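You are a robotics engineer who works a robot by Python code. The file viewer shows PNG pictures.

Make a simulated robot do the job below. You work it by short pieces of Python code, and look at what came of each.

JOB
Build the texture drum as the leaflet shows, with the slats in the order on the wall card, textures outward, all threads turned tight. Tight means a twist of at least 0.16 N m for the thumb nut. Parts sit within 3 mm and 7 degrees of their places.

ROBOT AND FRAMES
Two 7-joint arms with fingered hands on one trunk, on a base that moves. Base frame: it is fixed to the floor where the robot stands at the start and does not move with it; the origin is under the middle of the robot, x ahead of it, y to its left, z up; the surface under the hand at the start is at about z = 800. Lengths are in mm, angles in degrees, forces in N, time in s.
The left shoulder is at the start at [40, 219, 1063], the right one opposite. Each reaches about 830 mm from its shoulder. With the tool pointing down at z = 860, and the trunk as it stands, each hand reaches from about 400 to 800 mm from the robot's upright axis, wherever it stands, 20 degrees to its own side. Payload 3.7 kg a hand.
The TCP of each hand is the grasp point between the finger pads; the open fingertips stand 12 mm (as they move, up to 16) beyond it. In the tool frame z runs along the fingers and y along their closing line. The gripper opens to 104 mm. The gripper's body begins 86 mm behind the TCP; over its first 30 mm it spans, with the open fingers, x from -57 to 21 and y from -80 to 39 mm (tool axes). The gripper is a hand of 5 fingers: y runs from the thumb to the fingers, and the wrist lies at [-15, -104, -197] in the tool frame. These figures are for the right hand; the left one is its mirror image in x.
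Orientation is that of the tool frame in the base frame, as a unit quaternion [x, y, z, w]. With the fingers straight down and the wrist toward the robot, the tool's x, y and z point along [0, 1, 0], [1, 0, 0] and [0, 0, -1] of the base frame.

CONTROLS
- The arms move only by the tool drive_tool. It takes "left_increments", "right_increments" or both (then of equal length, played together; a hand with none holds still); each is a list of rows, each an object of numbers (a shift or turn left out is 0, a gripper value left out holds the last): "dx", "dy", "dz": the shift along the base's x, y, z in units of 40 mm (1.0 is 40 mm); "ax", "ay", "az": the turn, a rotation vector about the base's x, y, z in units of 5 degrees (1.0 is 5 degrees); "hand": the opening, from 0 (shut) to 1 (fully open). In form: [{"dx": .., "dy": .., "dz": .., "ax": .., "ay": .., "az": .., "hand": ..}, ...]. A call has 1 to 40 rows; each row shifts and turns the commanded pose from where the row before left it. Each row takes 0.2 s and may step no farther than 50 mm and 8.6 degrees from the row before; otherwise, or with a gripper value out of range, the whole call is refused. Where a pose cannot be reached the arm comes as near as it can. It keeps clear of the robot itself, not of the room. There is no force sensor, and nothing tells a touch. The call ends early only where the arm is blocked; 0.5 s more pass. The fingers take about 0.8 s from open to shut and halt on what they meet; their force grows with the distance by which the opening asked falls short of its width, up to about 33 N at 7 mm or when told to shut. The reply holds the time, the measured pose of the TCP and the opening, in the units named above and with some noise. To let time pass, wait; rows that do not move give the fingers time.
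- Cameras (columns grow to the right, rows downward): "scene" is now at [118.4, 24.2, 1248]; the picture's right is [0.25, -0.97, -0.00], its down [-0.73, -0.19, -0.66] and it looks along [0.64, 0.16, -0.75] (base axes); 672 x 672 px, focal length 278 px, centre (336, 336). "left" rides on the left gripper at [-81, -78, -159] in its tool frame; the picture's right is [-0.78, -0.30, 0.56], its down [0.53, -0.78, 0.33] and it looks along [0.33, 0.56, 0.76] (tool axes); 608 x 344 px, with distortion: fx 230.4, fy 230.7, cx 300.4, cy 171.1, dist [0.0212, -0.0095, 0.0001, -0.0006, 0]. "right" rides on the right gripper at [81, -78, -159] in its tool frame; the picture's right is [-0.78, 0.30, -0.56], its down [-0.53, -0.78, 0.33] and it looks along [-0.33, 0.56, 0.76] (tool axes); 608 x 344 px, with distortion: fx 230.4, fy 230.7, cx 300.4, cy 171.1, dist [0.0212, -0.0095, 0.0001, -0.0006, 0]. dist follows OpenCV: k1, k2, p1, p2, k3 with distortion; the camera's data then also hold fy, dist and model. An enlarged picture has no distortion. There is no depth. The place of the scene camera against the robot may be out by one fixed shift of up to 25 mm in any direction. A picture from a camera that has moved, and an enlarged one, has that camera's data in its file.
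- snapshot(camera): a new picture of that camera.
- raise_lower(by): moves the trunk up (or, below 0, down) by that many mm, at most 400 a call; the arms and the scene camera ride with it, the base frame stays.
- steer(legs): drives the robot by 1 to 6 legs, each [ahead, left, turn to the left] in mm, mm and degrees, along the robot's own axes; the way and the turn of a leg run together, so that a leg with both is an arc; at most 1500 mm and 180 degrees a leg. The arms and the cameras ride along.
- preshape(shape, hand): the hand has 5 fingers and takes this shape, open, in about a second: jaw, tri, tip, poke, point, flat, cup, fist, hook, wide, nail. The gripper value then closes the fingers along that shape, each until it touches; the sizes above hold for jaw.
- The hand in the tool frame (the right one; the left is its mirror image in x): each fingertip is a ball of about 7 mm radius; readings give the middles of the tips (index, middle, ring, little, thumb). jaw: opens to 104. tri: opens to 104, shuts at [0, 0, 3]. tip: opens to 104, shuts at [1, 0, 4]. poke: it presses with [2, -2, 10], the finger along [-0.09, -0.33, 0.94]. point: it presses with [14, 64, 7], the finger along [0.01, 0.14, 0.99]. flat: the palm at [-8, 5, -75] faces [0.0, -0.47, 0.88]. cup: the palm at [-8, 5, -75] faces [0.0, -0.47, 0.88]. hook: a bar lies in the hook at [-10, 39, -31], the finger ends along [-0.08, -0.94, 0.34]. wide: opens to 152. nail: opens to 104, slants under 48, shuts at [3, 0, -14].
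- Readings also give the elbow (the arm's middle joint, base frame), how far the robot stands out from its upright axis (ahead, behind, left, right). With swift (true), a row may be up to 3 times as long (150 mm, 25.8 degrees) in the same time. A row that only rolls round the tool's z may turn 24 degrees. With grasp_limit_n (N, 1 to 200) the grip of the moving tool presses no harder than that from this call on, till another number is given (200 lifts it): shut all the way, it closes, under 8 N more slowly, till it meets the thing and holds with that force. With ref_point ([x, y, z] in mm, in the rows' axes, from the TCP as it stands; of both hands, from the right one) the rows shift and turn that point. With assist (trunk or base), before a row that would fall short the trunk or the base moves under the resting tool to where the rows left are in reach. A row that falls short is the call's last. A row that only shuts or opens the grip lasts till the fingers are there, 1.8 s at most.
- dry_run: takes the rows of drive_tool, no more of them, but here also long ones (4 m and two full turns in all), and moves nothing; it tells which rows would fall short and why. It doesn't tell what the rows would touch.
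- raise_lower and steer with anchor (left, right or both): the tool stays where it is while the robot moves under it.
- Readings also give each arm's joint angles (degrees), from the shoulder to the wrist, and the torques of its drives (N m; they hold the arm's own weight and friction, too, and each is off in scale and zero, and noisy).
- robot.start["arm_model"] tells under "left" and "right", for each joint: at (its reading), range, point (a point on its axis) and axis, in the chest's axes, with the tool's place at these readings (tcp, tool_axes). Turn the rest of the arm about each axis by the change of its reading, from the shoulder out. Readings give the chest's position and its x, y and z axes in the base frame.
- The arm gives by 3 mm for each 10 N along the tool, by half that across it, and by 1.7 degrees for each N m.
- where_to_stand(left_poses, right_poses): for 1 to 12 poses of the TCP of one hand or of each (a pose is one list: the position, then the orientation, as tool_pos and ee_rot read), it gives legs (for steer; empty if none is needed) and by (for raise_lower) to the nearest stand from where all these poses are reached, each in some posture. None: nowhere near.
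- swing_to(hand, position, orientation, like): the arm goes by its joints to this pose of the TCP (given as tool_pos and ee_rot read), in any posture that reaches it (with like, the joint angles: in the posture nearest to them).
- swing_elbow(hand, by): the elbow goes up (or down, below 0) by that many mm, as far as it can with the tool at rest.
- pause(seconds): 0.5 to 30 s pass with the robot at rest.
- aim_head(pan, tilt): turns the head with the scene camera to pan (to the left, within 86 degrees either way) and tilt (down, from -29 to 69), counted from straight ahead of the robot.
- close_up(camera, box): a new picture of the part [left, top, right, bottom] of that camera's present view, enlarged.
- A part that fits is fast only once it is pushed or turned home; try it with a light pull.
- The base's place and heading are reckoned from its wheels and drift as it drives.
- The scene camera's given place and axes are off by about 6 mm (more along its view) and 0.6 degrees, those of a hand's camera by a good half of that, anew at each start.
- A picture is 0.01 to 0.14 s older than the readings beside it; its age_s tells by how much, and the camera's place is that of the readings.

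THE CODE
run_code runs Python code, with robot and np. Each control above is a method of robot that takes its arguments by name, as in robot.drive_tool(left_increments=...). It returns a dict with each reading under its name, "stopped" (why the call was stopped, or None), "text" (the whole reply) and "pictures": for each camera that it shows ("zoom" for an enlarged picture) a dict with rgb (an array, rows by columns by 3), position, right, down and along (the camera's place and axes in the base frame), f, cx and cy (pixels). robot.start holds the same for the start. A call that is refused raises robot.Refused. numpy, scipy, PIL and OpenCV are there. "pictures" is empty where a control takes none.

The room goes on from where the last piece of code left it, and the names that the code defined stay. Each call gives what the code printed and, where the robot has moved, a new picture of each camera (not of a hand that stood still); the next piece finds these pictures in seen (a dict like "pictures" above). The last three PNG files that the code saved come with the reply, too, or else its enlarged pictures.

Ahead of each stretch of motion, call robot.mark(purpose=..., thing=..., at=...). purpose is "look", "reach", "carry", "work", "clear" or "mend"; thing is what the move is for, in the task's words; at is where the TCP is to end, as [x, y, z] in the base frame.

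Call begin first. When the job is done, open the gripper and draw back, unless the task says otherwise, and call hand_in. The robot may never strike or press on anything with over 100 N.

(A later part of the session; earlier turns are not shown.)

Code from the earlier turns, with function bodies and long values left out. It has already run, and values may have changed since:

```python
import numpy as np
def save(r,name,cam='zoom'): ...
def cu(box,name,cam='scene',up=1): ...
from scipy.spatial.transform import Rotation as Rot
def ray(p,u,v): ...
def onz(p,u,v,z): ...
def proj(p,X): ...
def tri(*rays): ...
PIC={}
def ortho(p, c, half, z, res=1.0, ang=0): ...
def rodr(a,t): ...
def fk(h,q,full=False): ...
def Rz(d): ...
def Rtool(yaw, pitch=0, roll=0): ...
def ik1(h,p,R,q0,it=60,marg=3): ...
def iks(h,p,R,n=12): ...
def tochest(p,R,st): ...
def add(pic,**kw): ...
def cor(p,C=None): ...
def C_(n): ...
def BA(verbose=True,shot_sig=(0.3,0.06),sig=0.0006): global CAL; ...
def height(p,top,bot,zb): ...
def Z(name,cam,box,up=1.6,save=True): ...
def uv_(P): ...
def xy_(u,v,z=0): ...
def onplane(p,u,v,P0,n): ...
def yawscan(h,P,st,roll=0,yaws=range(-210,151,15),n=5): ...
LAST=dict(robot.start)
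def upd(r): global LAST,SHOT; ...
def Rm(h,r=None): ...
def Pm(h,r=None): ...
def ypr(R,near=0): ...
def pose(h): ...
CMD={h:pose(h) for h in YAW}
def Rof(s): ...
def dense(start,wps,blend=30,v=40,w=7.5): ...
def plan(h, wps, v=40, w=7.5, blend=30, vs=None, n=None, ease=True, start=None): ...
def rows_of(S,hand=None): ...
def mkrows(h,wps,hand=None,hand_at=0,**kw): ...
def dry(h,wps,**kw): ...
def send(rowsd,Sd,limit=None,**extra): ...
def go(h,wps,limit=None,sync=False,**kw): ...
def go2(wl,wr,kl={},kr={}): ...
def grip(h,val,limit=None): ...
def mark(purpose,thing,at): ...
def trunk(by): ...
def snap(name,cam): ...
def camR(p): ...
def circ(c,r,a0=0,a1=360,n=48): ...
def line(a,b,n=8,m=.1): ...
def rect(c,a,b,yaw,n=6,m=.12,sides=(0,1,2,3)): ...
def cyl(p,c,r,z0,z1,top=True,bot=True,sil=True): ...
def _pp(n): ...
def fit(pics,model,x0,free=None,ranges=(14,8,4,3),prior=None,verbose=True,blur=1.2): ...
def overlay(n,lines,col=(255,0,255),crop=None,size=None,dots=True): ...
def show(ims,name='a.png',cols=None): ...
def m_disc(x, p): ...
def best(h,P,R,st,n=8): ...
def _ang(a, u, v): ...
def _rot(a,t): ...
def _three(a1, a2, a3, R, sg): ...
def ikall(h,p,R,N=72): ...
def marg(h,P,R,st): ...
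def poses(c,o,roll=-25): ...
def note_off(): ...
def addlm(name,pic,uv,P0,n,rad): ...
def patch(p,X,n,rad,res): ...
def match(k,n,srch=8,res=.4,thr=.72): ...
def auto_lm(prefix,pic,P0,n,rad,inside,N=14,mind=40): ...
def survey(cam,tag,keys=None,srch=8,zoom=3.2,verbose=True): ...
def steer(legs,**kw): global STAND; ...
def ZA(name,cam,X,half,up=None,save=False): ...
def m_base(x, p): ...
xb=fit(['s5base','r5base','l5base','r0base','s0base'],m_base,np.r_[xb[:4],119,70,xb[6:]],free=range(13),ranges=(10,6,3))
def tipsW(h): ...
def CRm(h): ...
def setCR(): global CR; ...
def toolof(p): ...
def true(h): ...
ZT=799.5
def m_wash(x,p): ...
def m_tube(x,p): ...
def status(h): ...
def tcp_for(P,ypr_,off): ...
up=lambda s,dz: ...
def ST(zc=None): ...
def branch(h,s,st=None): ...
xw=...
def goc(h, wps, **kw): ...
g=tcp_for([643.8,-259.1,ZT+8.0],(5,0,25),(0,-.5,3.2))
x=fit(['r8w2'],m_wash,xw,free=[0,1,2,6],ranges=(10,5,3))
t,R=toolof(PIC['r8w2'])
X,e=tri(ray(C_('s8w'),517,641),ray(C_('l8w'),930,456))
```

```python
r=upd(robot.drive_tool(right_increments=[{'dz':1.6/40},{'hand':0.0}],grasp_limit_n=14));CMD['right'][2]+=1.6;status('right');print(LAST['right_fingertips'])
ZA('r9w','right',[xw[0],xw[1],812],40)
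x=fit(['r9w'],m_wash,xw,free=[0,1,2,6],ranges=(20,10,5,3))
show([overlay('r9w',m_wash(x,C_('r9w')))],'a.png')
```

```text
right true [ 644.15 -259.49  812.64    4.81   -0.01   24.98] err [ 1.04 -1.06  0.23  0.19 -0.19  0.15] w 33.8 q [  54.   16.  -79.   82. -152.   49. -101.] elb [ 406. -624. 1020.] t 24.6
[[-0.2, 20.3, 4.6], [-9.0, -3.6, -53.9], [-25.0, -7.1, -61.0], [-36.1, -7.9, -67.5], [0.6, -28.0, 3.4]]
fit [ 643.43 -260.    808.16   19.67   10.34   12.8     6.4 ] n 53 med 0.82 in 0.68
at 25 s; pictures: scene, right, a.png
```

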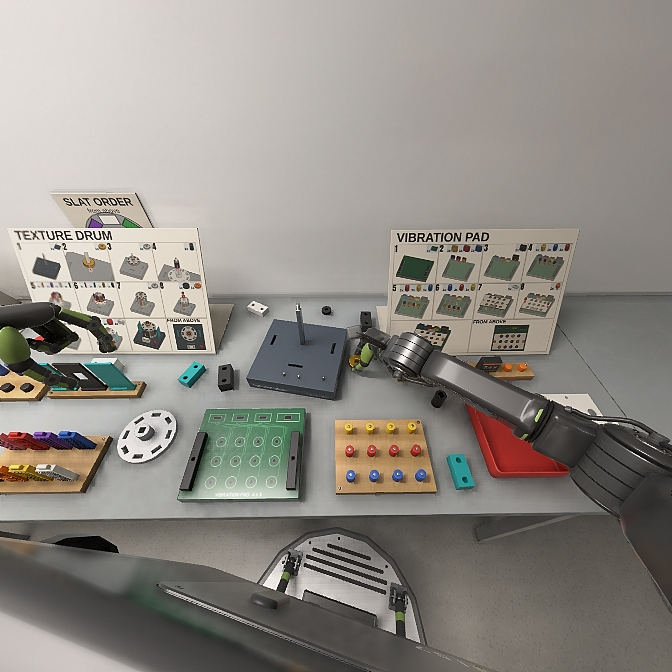

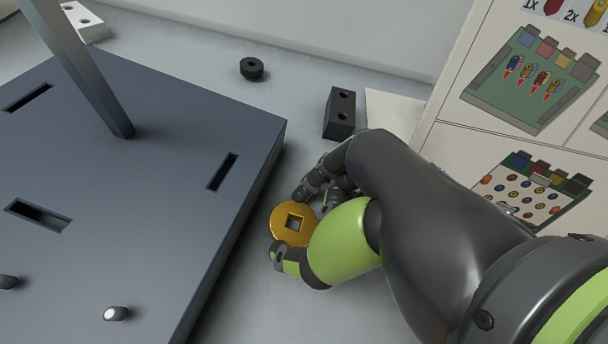

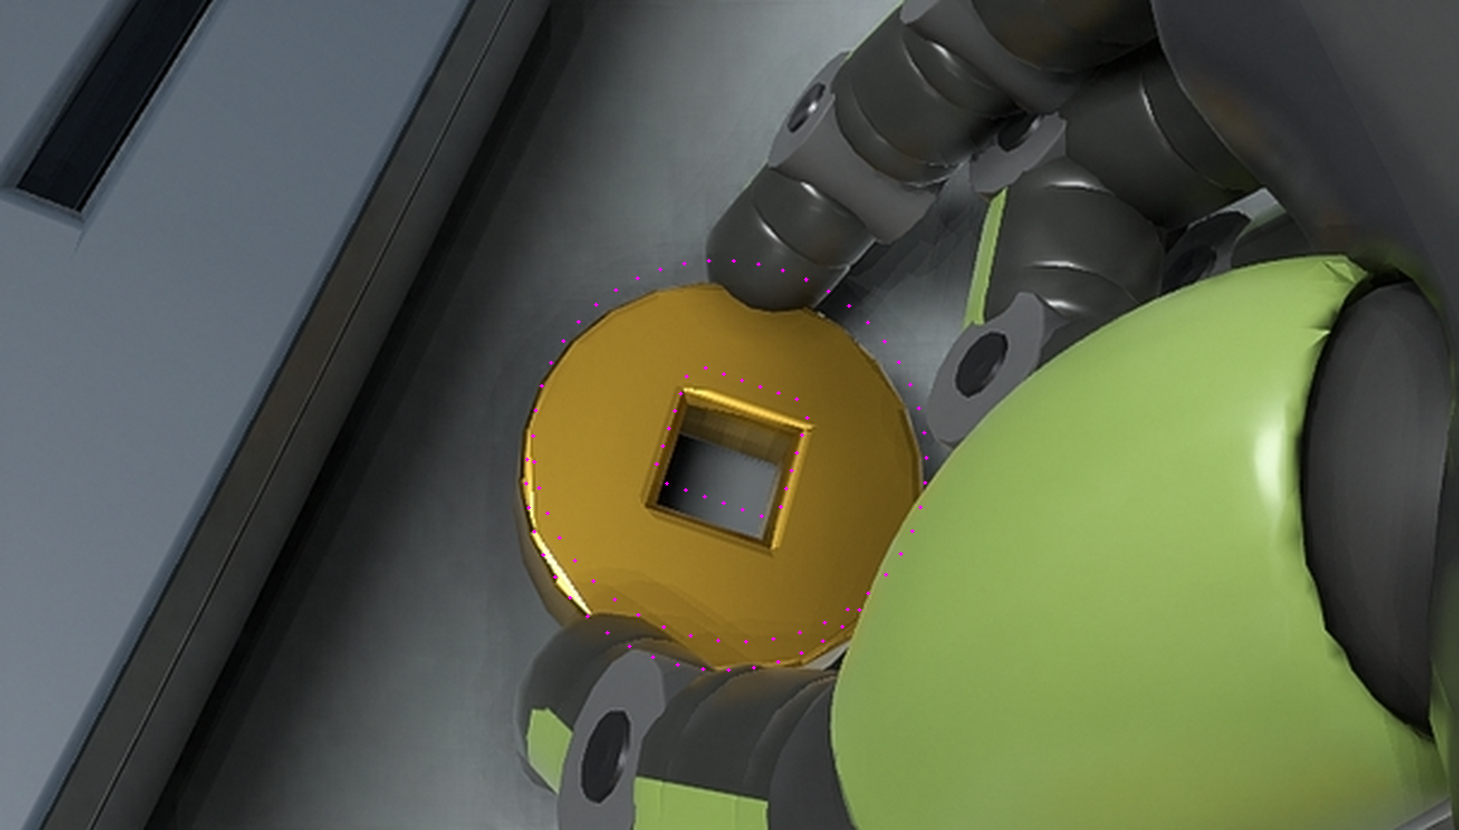

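```python
mark('carry','brass washer',[634,-122,1000])
go('right',[up(CMD['right'],60)],v=12)
print(LAST['right_fingertips'])
t,R=toolof(snap('tmp','right'))
ZA('r10w','right',t,35);ZA('l10w','left',t,35);ZA('s10w','scene',t,35)
show([PIC['r10w']['rgb']],'a.png');show([PIC['l10w']['rgb']],'b.png')
```

```text
right true [ 644.71 -259.01  870.49    4.8     0.17   24.97] err [ 1.61 -0.58 -1.92  0.18 -0.01  0.13] w 32.1 q [  59.   18.  -77.   89. -147.   56. -100.] elb [ 419. -633. 1046.] t 26.1
[[-0.8, 22.4, 4.1], [-8.6, -3.1, -59.6], [-25.5, -5.0, -66.0], [-36.8, -5.5, -71.0], [-0.3, -27.2, 2.4]]
at 26 s; pictures: scene, right, a.png, b.png
```

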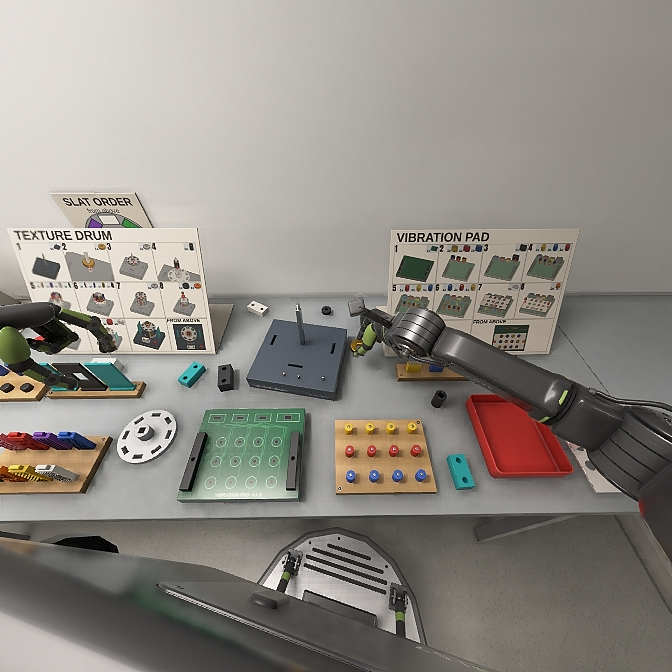

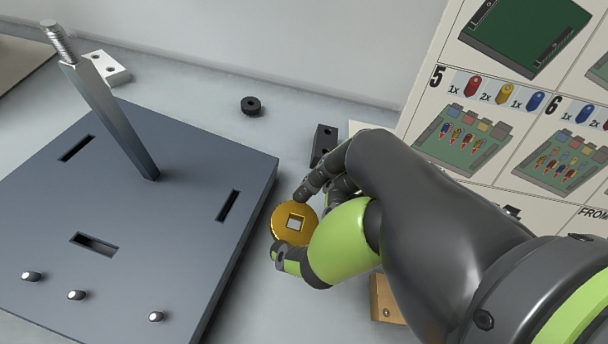

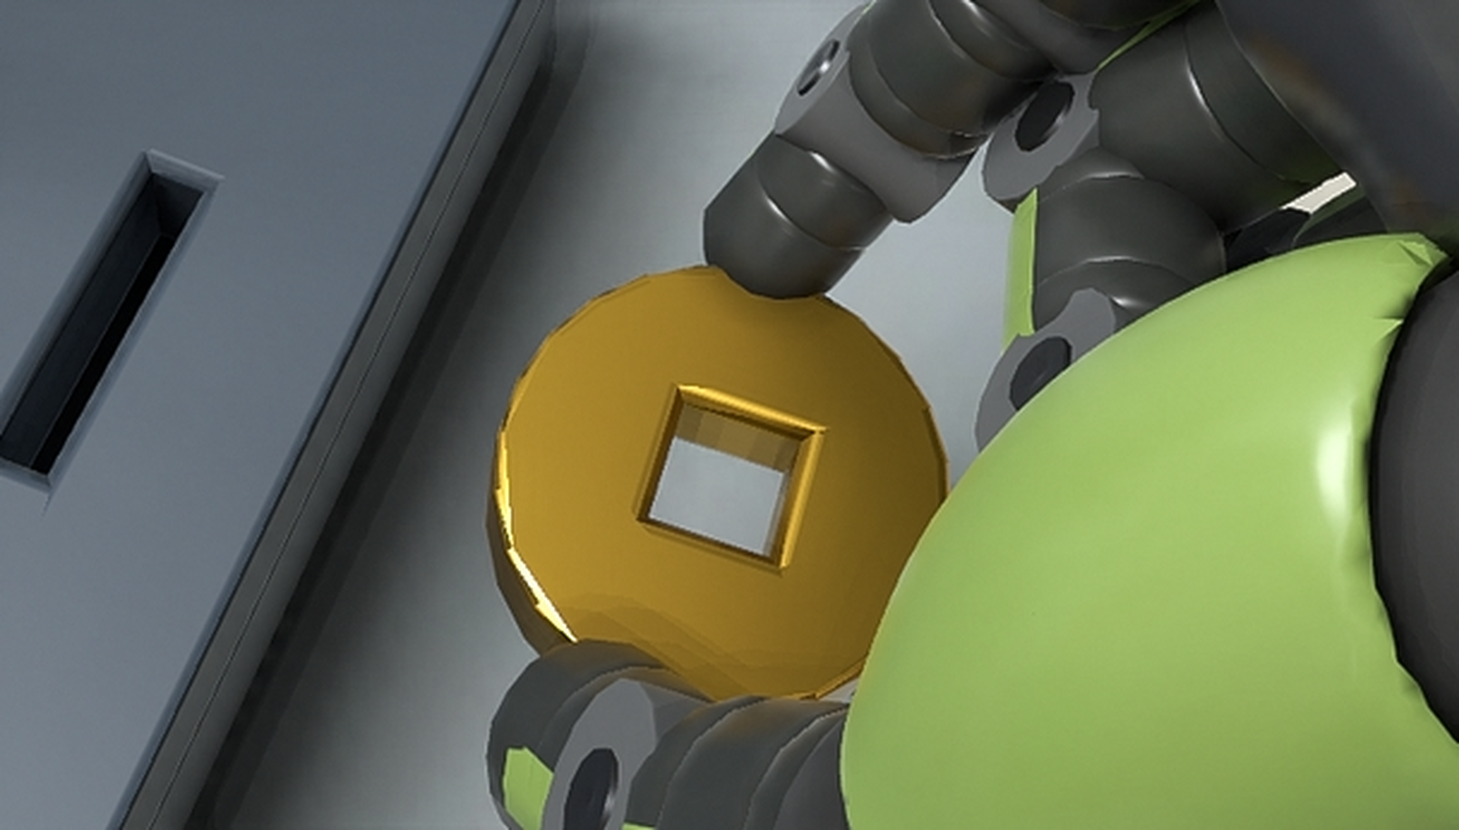

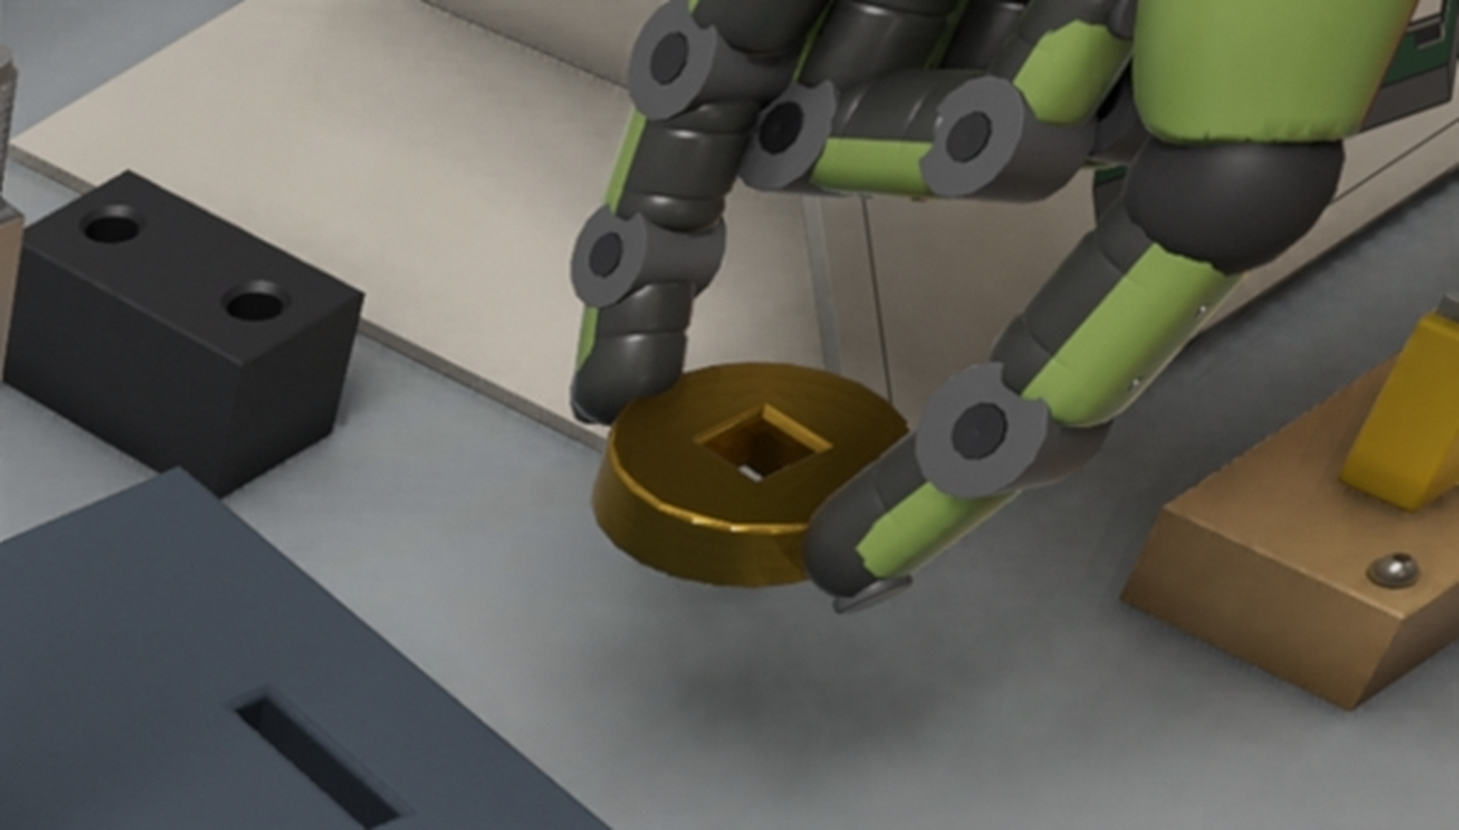

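```python
def Robj(x): return Rot.from_rotvec(np.radians([x[4],x[5],0])).as_matrix()@Rz(x[3])
def posed(local):
    def m(x,p):
        R=Robj(x);c=np.array(x[:3]);q={'position':R.T@(p['position']-c)}
        return [L@R.T+c for L in local(q,x[6:])]
    return m
def l_ring(p,a): # r,h,sq ; origin top centre
    return cyl(p,(0,0),a[0],-a[1],0,sil=False)+rect([0,0,0],a[2],a[2],0)
m_ring=posed(l_ring)
x0=np.r_[t[0]-2.5,t[1]+1.3,t[2]-4,6,0,0,19.6,10,13.4]
x=fit(['r10w','l10w'],m_ring,x0,free=[0,1,2,3],ranges=(25,15,8))
x=fit(['r10w','l10w','s10w'],m_ring,x,free=range(6),ranges=(8,5,3))
x1=fit(['r10w'],m_ring,x,free=range(6),ranges=(5,3))
show([overlay(n,m_ring(x,C_(n)),crop=20,size=480) for n in['r10w','l10w','s10w']],'a.png')
def inhand(h,x,pic):
    t,R=toolof(PIC[pic]);return R.T@(np.array(x[:3])-t),R.T@Robj(x)
def tool_for(H,P,Ro,near):
    R=Ro@H[1].T;return np.r_[np.array(P,float)-R@H[0],ypr(R,near)]
H=inhand('right',x,'r10w');print(H[0],tool_for(H,[634.4,-122.3,995],Rz(4.2),0))
```

```text
fit [ 640.93 -260.65  868.03   12.96    0.      0.     19.6    10.     13.4 ] n 160 med 2.39 in 0.37
fit [ 640.54 -261.22  868.01    9.52    1.98    0.33   19.6    10.     13.4 ] n 233 med 0.91 in 0.73
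fit [ 640.64 -261.28  867.69    8.11    3.06    0.17   19.6    10.     13.4 ] n 74 med 0.65 in 0.78
[-2.72 -4.35  1.46] [ 638.75 -120.4   997.43   -0.51    0.33   22.97]
at 26 s; pictures: a.png
```

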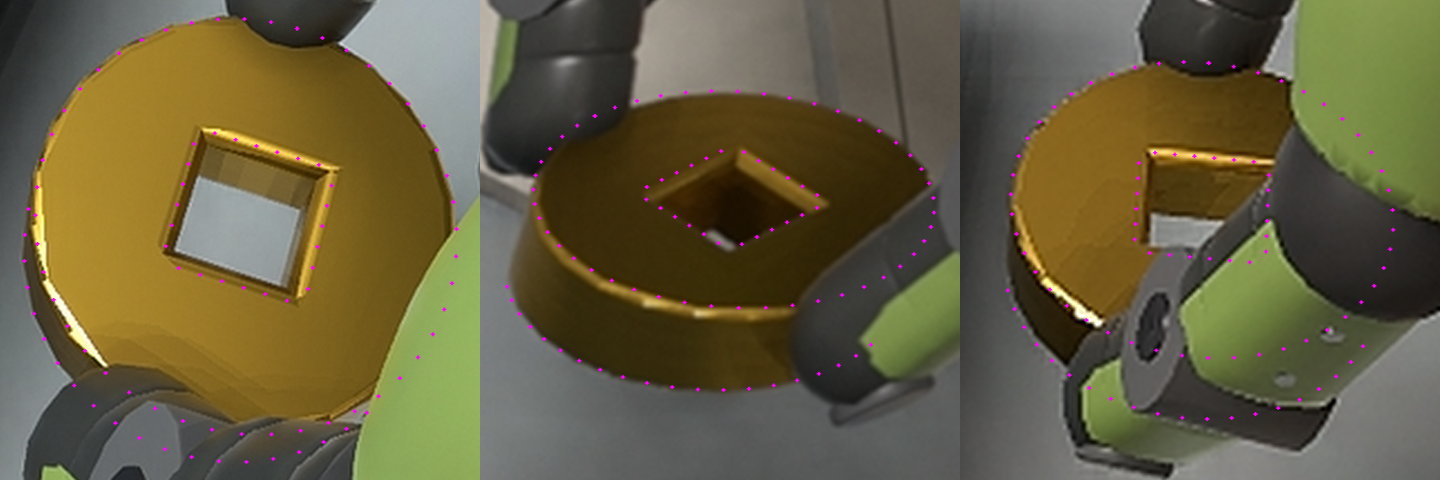

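```python
def sqyaw(pic,uvs,z):
    q=np.array([onz(C_(pic),*uv,z) for uv in uvs]);d=np.roll(q,-1,0)-q
    a=(np.degrees(np.arctan2(d[:,1],d[:,0]))+45)%90-45;return q.mean(0),a,np.linalg.norm(d,axis=1)
print(sqyaw('r10w',[(677,383),(829,428),(784,571),(636,519)],868))
x[3]=7.5;H=inhand('right',x,'r10w')
SHAFT=np.array([634.4,-122.3]);BY=4.2;ZB=838.6;ZTIP=973.5
s=tool_for(H,[*SHAFT,ZTIP+16],Rz(BY),0);print(s)
mark('carry','brass washer',s)
via=s.copy();via[:2]=[641,-215];via[2]+=14
goc('right',[via,up(s,8),s],blend=[70,8],vs=[40,35,10])
t,R=toolof(snap('tmp','right'))
ZA('r11w','right',t-[0,0,12],40);ZA('l11w','left',t-[0,0,25],45);ZA('s11w','scene',t,35)
show([PIC['r11w']['rgb']],'a.png');show([PIC['l11w']['rgb']],'b.png');show([PIC['s11w']['rgb']],'c.png')
```

```text
(array([ 641.02, -261.23,  868.  ]), array([9.05, 5.13, 6.01, 8.11]), array([13.81, 13.48, 13.11, 12.75]))
[ 638.68 -120.25  991.93    1.51    0.33   22.97]
right true [ 638.25 -121.82  993.2     1.51    0.43   22.91] err [ 1.18 -2.16 -0.64  0.17  0.09  0.07] w 32.0 q [  80.   -6.  -84.   75. -136.   68.  -88.] elb [ 462. -505. 1150.] t 28.2
   miss [-0.43 -1.57  1.27 -0.    0.1  -0.06]
at 28 s; pictures: scene, right, a.png, b.png, c.png
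```

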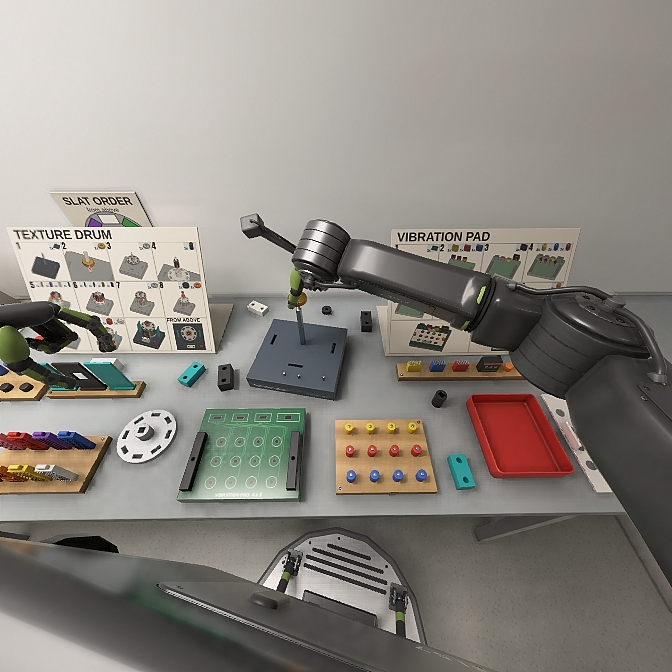

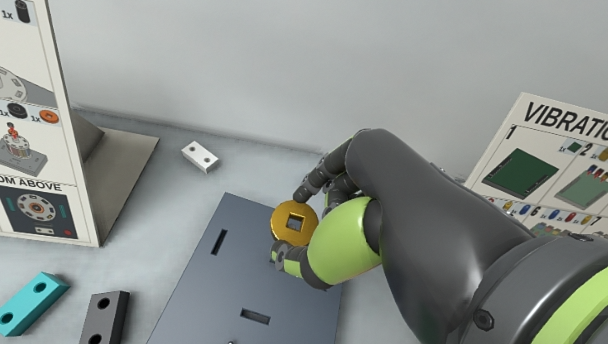

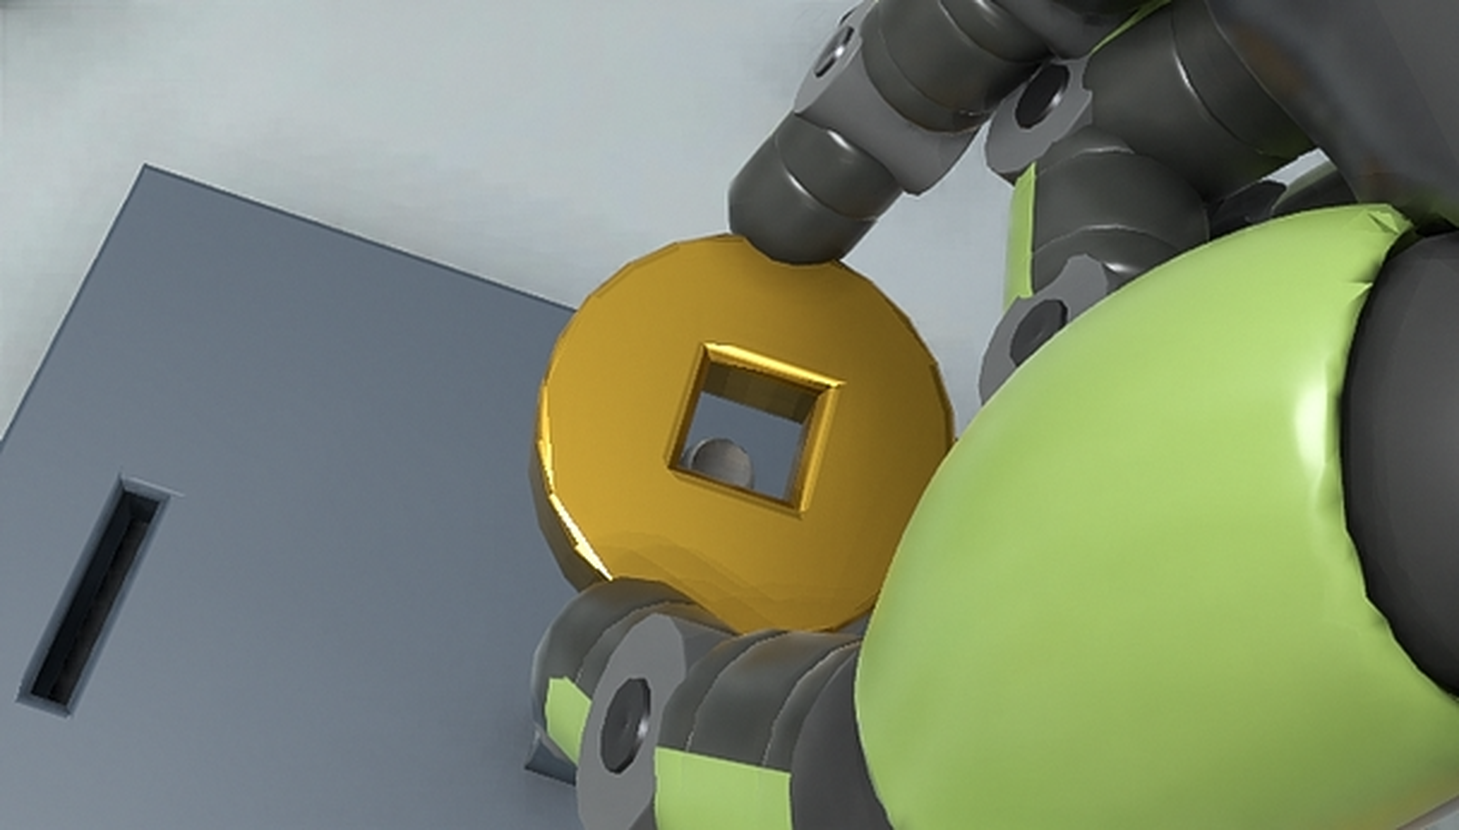

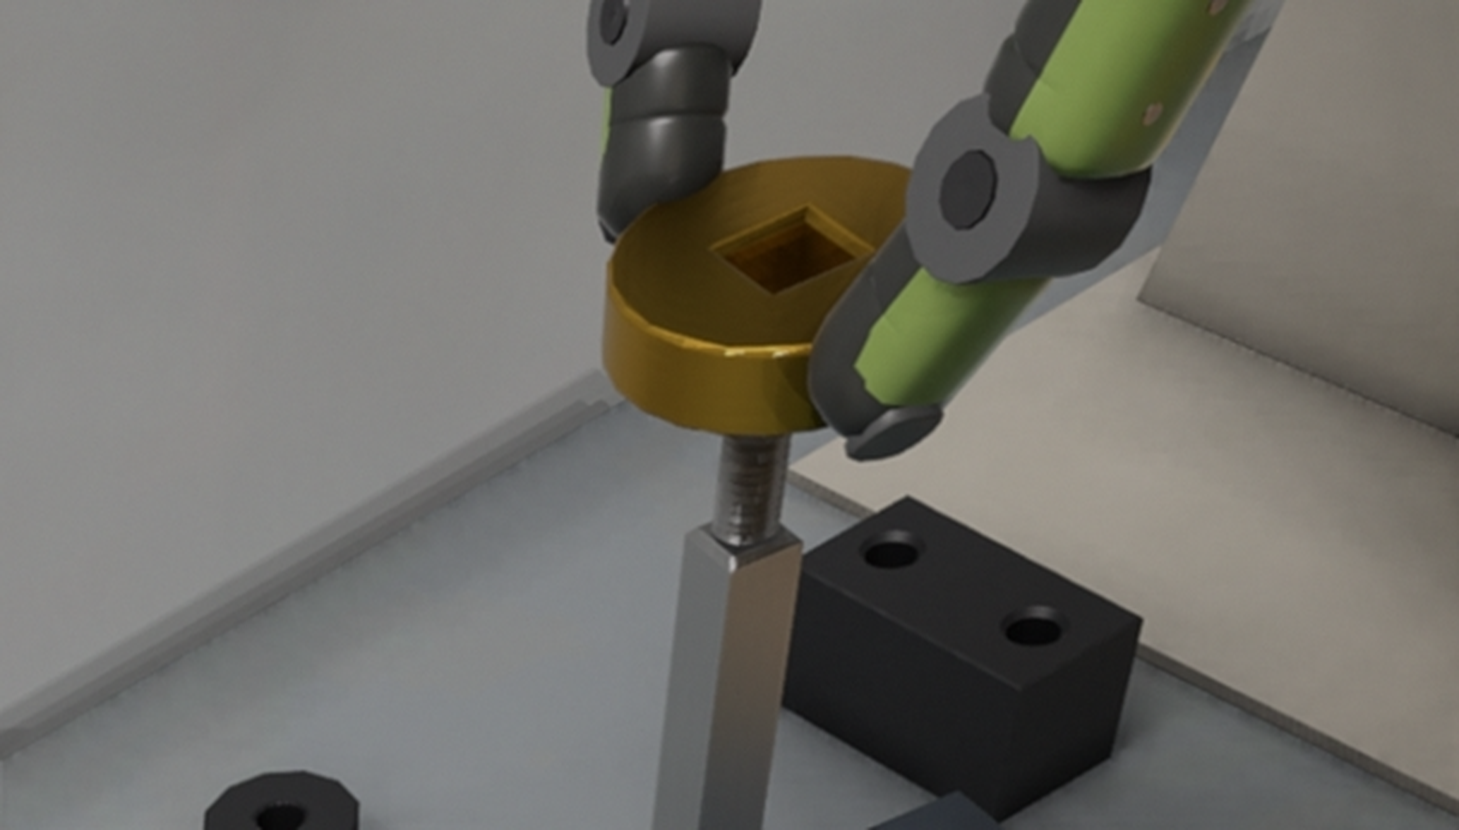

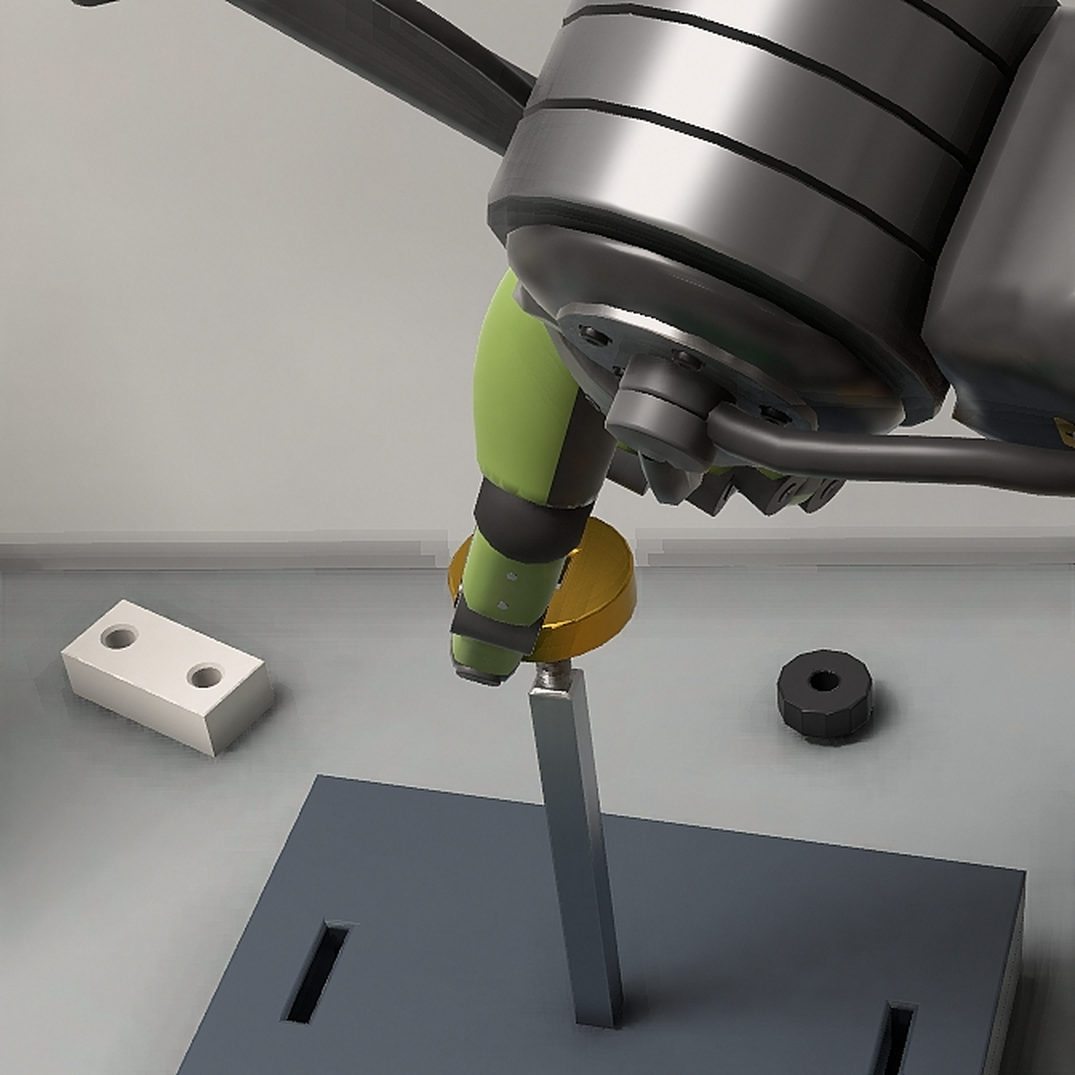

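```python
def pred(H,pic,extra):
    t,R=toolof(PIC[pic]);P=t+R@H[0];Ro=R@H[1]
    z=Ro[:,2];rv=np.cross([0,0,1],z);rv=rv/np.linalg.norm(rv)*np.arcsin(np.linalg.norm(rv)) if np.linalg.norm(rv)>1e-9 else rv
    M=Rot.from_rotvec(rv).as_matrix().T@Ro
    return np.r_[P,np.degrees(np.arctan2(M[1,0],M[0,0])),np.degrees(rv[:2]),extra]
x0=pred(H,'r11w',[19.6,10,13.4]);print(x0)
x=fit(['r11w','l11w','s11w'],m_ring,x0,free=[0,1,2,4,5],ranges=(10,5,3))
for n in['r11w','l11w','s11w']:fit([n],m_ring,x,free=[0,1],ranges=(6,3))
print('tip',onz(C_('r11w'),722,466,ZTIP),sqyaw('r11w',[(704,341),(846,382),(803,517),(664,467)],x[2]))
def m_shaft(x,p): # cx,cy,yaw,z0,z1
    M=Rz(x[2]);c=np.array([x[0],x[1],0]);d=M.T@(p['position']-c);cs=np.array([(1,1),(1,-1),(-1,1),(-1,-1)])*4.9;t=cs@np.array([-d[1],d[0]])
    return [line(c+M@[*cs[i],x[3]],c+M@[*cs[i],x[4]],20,.03) for i in(t.argmin(),t.argmax())]
fit(['l11w','s11w'],m_shaft,[*SHAFT,BY,900,954],free=[0,1],ranges=(8,4))
show([overlay(n,m_ring(x,C_(n)),crop=20,size=480) for n in['r11w','l11w','s11w']],'a.png')
```

```text
[ 633.97 -123.87  990.77    4.2    -0.05   -0.1    19.6    10.     13.4 ]
fit [ 634.65 -123.74  989.7     4.2     0.93   -0.35   19.6    10.     13.4 ] n 191 med 1.04 in 0.67
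fit [ 634.77 -123.65  989.7     4.2     0.93   -0.35   19.6    10.     13.4 ] n 73 med 0.9 in 0.68
fit [ 634.4  -123.05  989.7     4.2     0.93   -0.35   19.6    10.     13.4 ] n 48 med 1.02 in 0.75
fit [ 634.09 -123.66  989.7     4.2     0.93   -0.35   19.6    10.     13.4 ] n 76 med 0.97 in 0.74
tip [ 636.22 -123.34  973.5 ] (array([ 634.88, -123.98,  989.7 ]), array([7.07, 1.59, 3.03, 4.03]), array([14.14, 13.98, 13.53, 12.98]))
fit [ 634.41 -123.25    4.2   900.    954.  ] n 69 med 0.34 in 0.99
at 28 s; pictures: a.png
```

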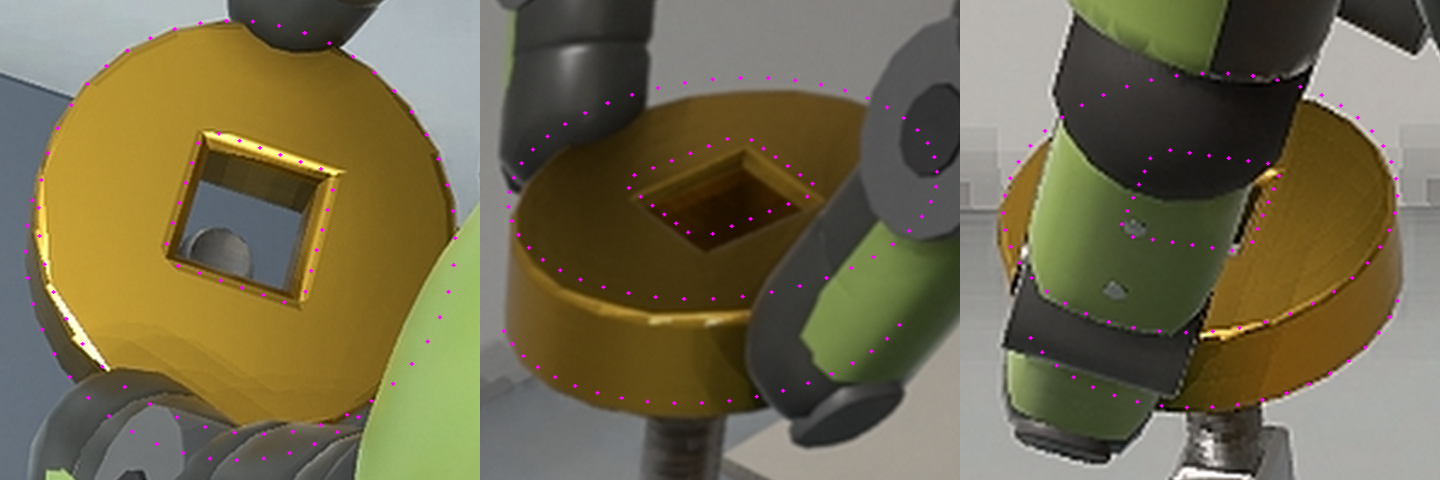

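```python
x2=x.copy();x2[2]-=2
x2=fit(['l11w','s11w'],m_ring,x2,free=[0,1,2,4,5],ranges=(10,5,3))
xr=fit(['r11w'],m_ring,x,free=[0,1,2],ranges=(6,3))
dz=xr[2]-x2[2];print(dz,'tip in right cam',onz(C_('r11w'),722,466,ZTIP+dz)-xr[:3])
ZA('r11b','right',[610,-110,840],110)
fit(['r11b'],m_base,xb,free=[0,1,2,3],ranges=(10,6,3))
ZA('s11b','scene',[610,-120,850],125,up=1.8);ZA('l11b','left',[615,-120,860],125)
fit(['s11b'],m_base,xb,free=[0,1,2,3],ranges=(10,6,3));fit(['l11b'],m_base,xb,free=[0,1,2,3],ranges=(10,6,3));fit(['s5base'],m_base,xb,free=[0,1,2,3],ranges=(10,6,3));fit(['l5base'],m_base,xb,free=[0,1,2,3],ranges=(10,6,3))
show([overlay(n,m_ring(x2,C_(n)),crop=20,size=480) for n in['l11w','s11w']],'a.png')
```

```text
fit [ 633.19 -123.66  989.1     4.2    -0.58    0.76   19.6    10.     13.4 ] n 138 med 0.88 in 0.7
fit [ 634.97 -123.68  989.12    4.2     0.93   -0.35   19.6    10.     13.4 ] n 72 med 0.86 in 0.69
0.02327828872387272 tip in right cam [  1.25   0.33 -15.6 ]
fit [ 635.89 -122.79  838.55    4.26  119.54   70.05   99.89   75.91   -0.5    32.78    5.88   67.49    4.9   118.  ] n 134 med 0.49 in 0.85
fit [ 634.56 -123.12  839.1     4.23  119.54   70.05   99.89   75.91   -0.5    32.78    5.88   67.49    4.9   118.  ] n 220 med 0.33 in 0.96
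fit [ 634.43 -123.13  837.9     4.26  119.54   70.05   99.89   75.91   -0.5    32.78    5.88   67.49    4.9   118.  ] n 219 med 0.26 in 0.99
fit [ 634.41 -122.34  838.35    4.19  119.54   70.05   99.89   75.91   -0.5    32.78    5.88   67.49    4.9   118.  ] n 221 med 0.42 in 0.94
fit [ 634.66 -122.42  838.19    4.3   119.54   70.05   99.89   75.91   -0.5    32.78    5.88   67.49    4.9   118.  ] n 219 med 0.25 in 0.99
at 28 s; pictures: a.png
```

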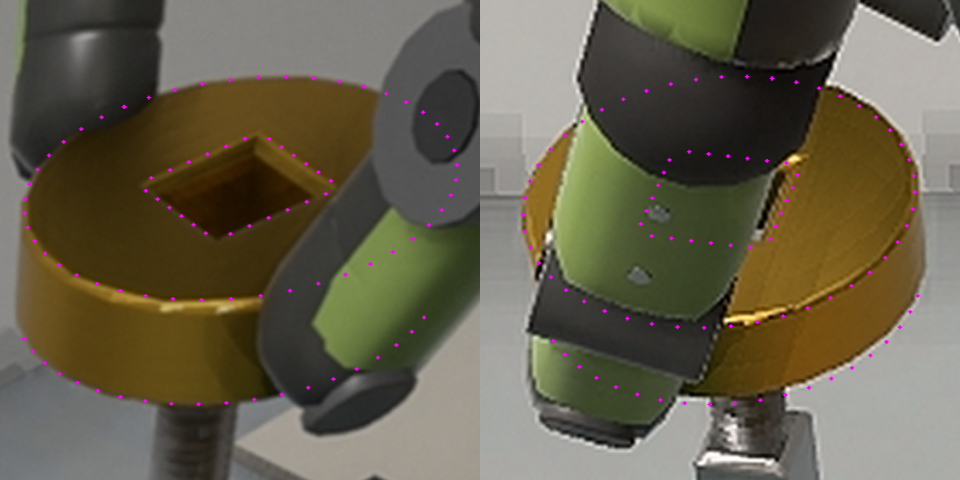

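```python
def rel(h,dxyz,dypr=(0,0,0),base=None): return np.array(CMD[h] if base is None else base,float)+np.r_[dxyz,dypr]
mark('carry','brass washer',[638,-121,851])
go('right',[rel('right',[1.2,.5,-3]),rel('right',[1.2,.5,-46])],v=7,blend=2)
print(LAST['right_fingertips'])
t,R=toolof(snap('tmp','right'))
ZA('r12w','right',t-[0,0,5],40);ZA('l12w','left',t+[0,0,15],50)
x=fit(['r12w'],m_ring,pred(H,'r12w',[19.6,10,13.4]),free=range(6),ranges=(10,6,3));print(inhand('right',x,'r12w')[0],H[0])
show([PIC['r12w']['rgb']],'a.png');show([PIC['l12w']['rgb']],'b.png')
```

```text
right true [ 638.34 -120.81  946.91    1.46    0.3    22.97] err [ 0.07 -1.65 -0.94  0.13 -0.04  0.13] w 31.5 q [  78.   -6.  -90.   73. -138.   62.  -84.] elb [ 458. -502. 1140.] t 30.1
[[-0.7, 20.3, 4.2], [-8.6, -3.1, -59.6], [-25.5, -5.0, -66.0], [-36.8, -5.5, -71.0], [-0.3, -27.2, 2.4]]
fit [ 634.89 -123.    942.92    0.54   -0.62   -0.07   19.6    10.     13.4 ] n 76 med 0.69 in 0.86
[-3.48 -3.53  2.84] [-2.72 -4.35  1.46]
at 30 s; pictures: scene, right, a.png, b.png
```

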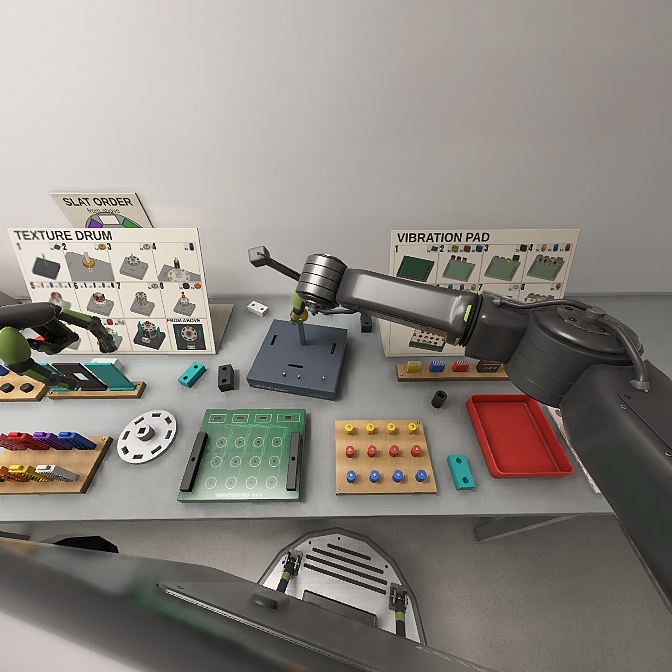

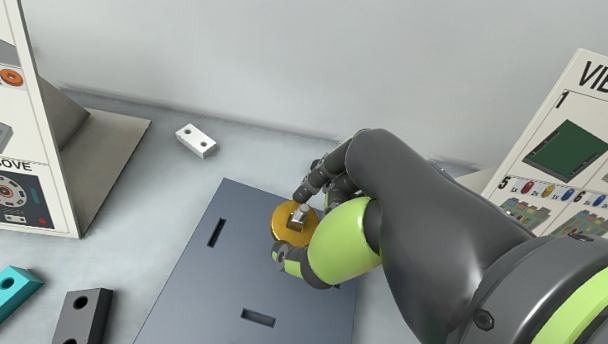

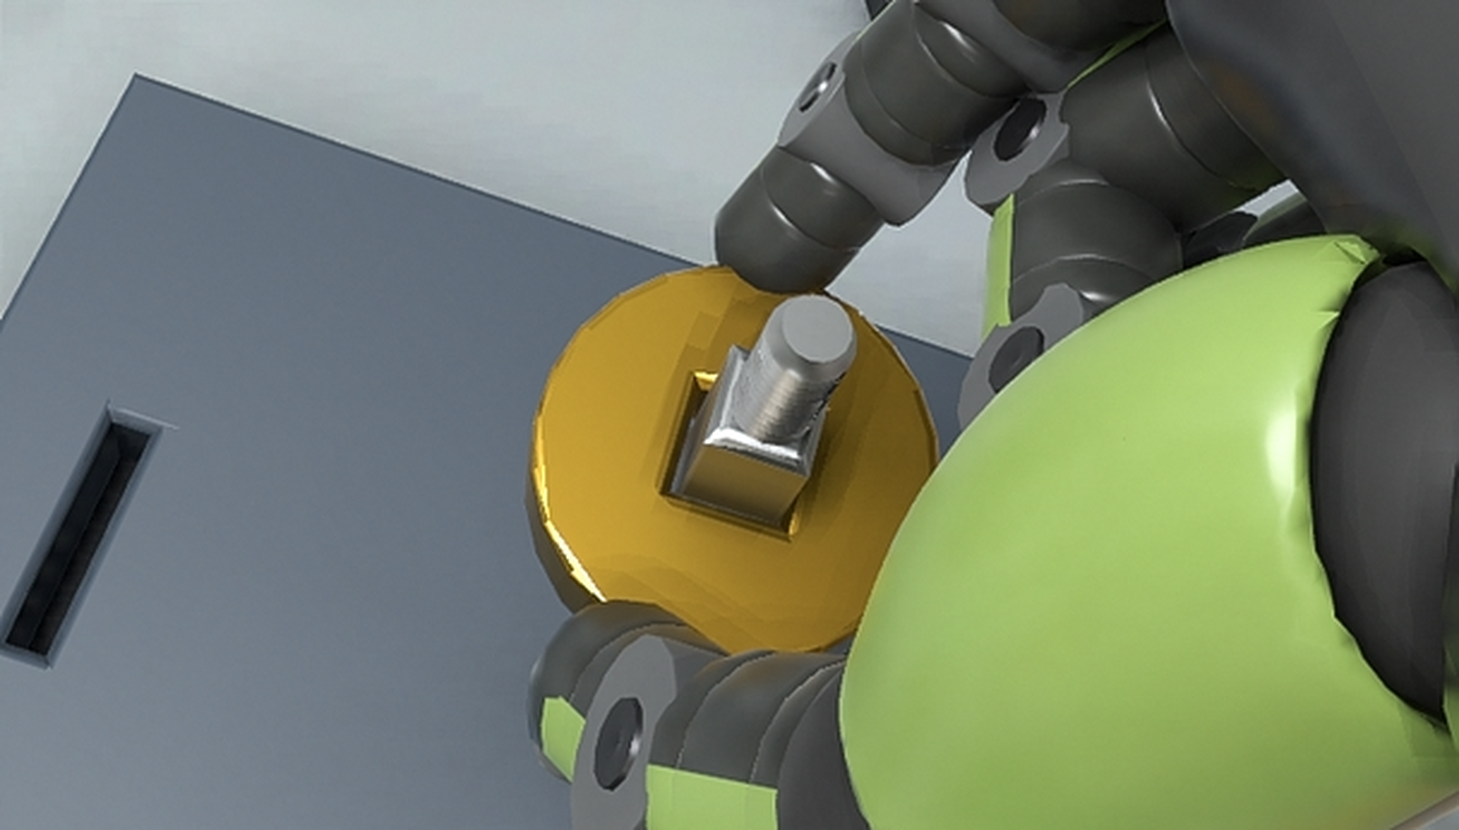

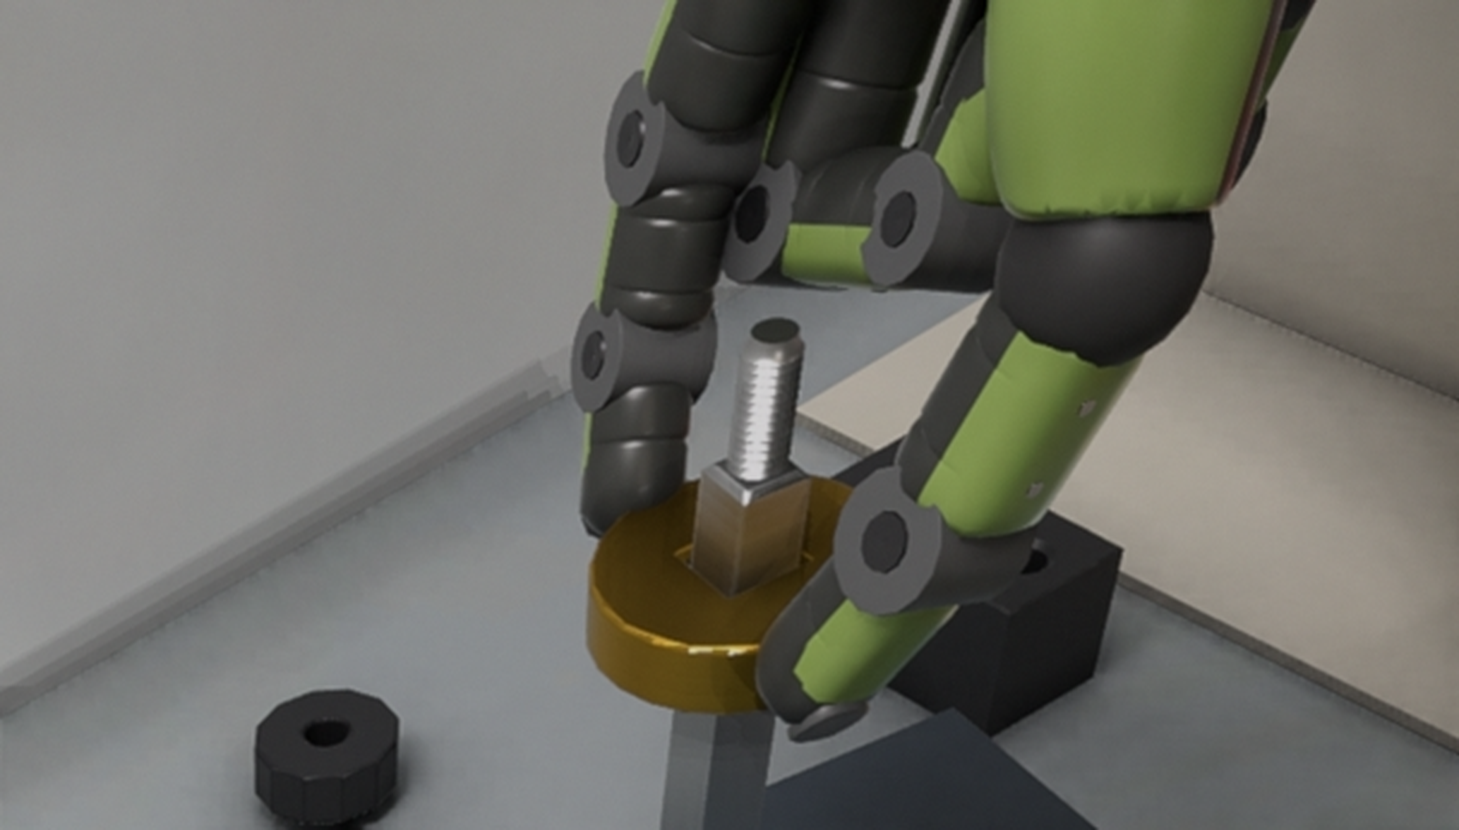

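```python
w=[rel('right',[0,0,-85],[1.5,0,1.5]),rel('right',[0,0,-95.5],[1.5,0,1.5])]
r=dry('right',w)
if 'every row' in r['text']:
    go('right',w,vs=[18,5],blend=2)
    print(LAST['right_fingertips'])
    t,R=toolof(snap('tmp','right'))
    ZA('r13w','right',t+[0,0,15],55);ZA('l13w','left',t+[0,0,40],80)
    x=fit(['l13w'],m_ring,[634.4,-123,848.6,4,0,0,19.6,10,13.4],free=[0,1,2],ranges=(10,6,3))
    show([PIC['r13w']['rgb']],'a.png');show([overlay('l13w',m_ring(x,C_('l13w')))],'b.png')
```

```text
4 rows: every row is in reach
right fingertips at the last pose, as now bent (base frame): [[659.0, -119.0, 848.0], [637.0, -154.0, 901.0], [636.0, -171.0, 901.0], [635.0, -184.0, 901.0], [611.0, -121.0, 849.0]]
right true [ 639.96 -120.85  853.71    2.97    0.15   24.61] err [ 1.69 -1.69  1.36  0.13 -0.19  0.27] w 31.5 q [  69.   -7.  -96.   65. -145.   50.  -83.] elb [ 446. -500. 1089.] t 32.0
[[-0.7, 20.3, 4.2], [-8.6, -3.1, -59.6], [-25.5, -5.0, -66.0], [-36.8, -5.5, -71.0], [0.8, -27.0, 4.0]]
fit [ 630.68 -121.02  852.52    4.      0.      0.     19.6    10.     13.4 ] n 75 med 0.84 in 0.69
at 32 s; pictures: scene, right, a.png, b.png
```

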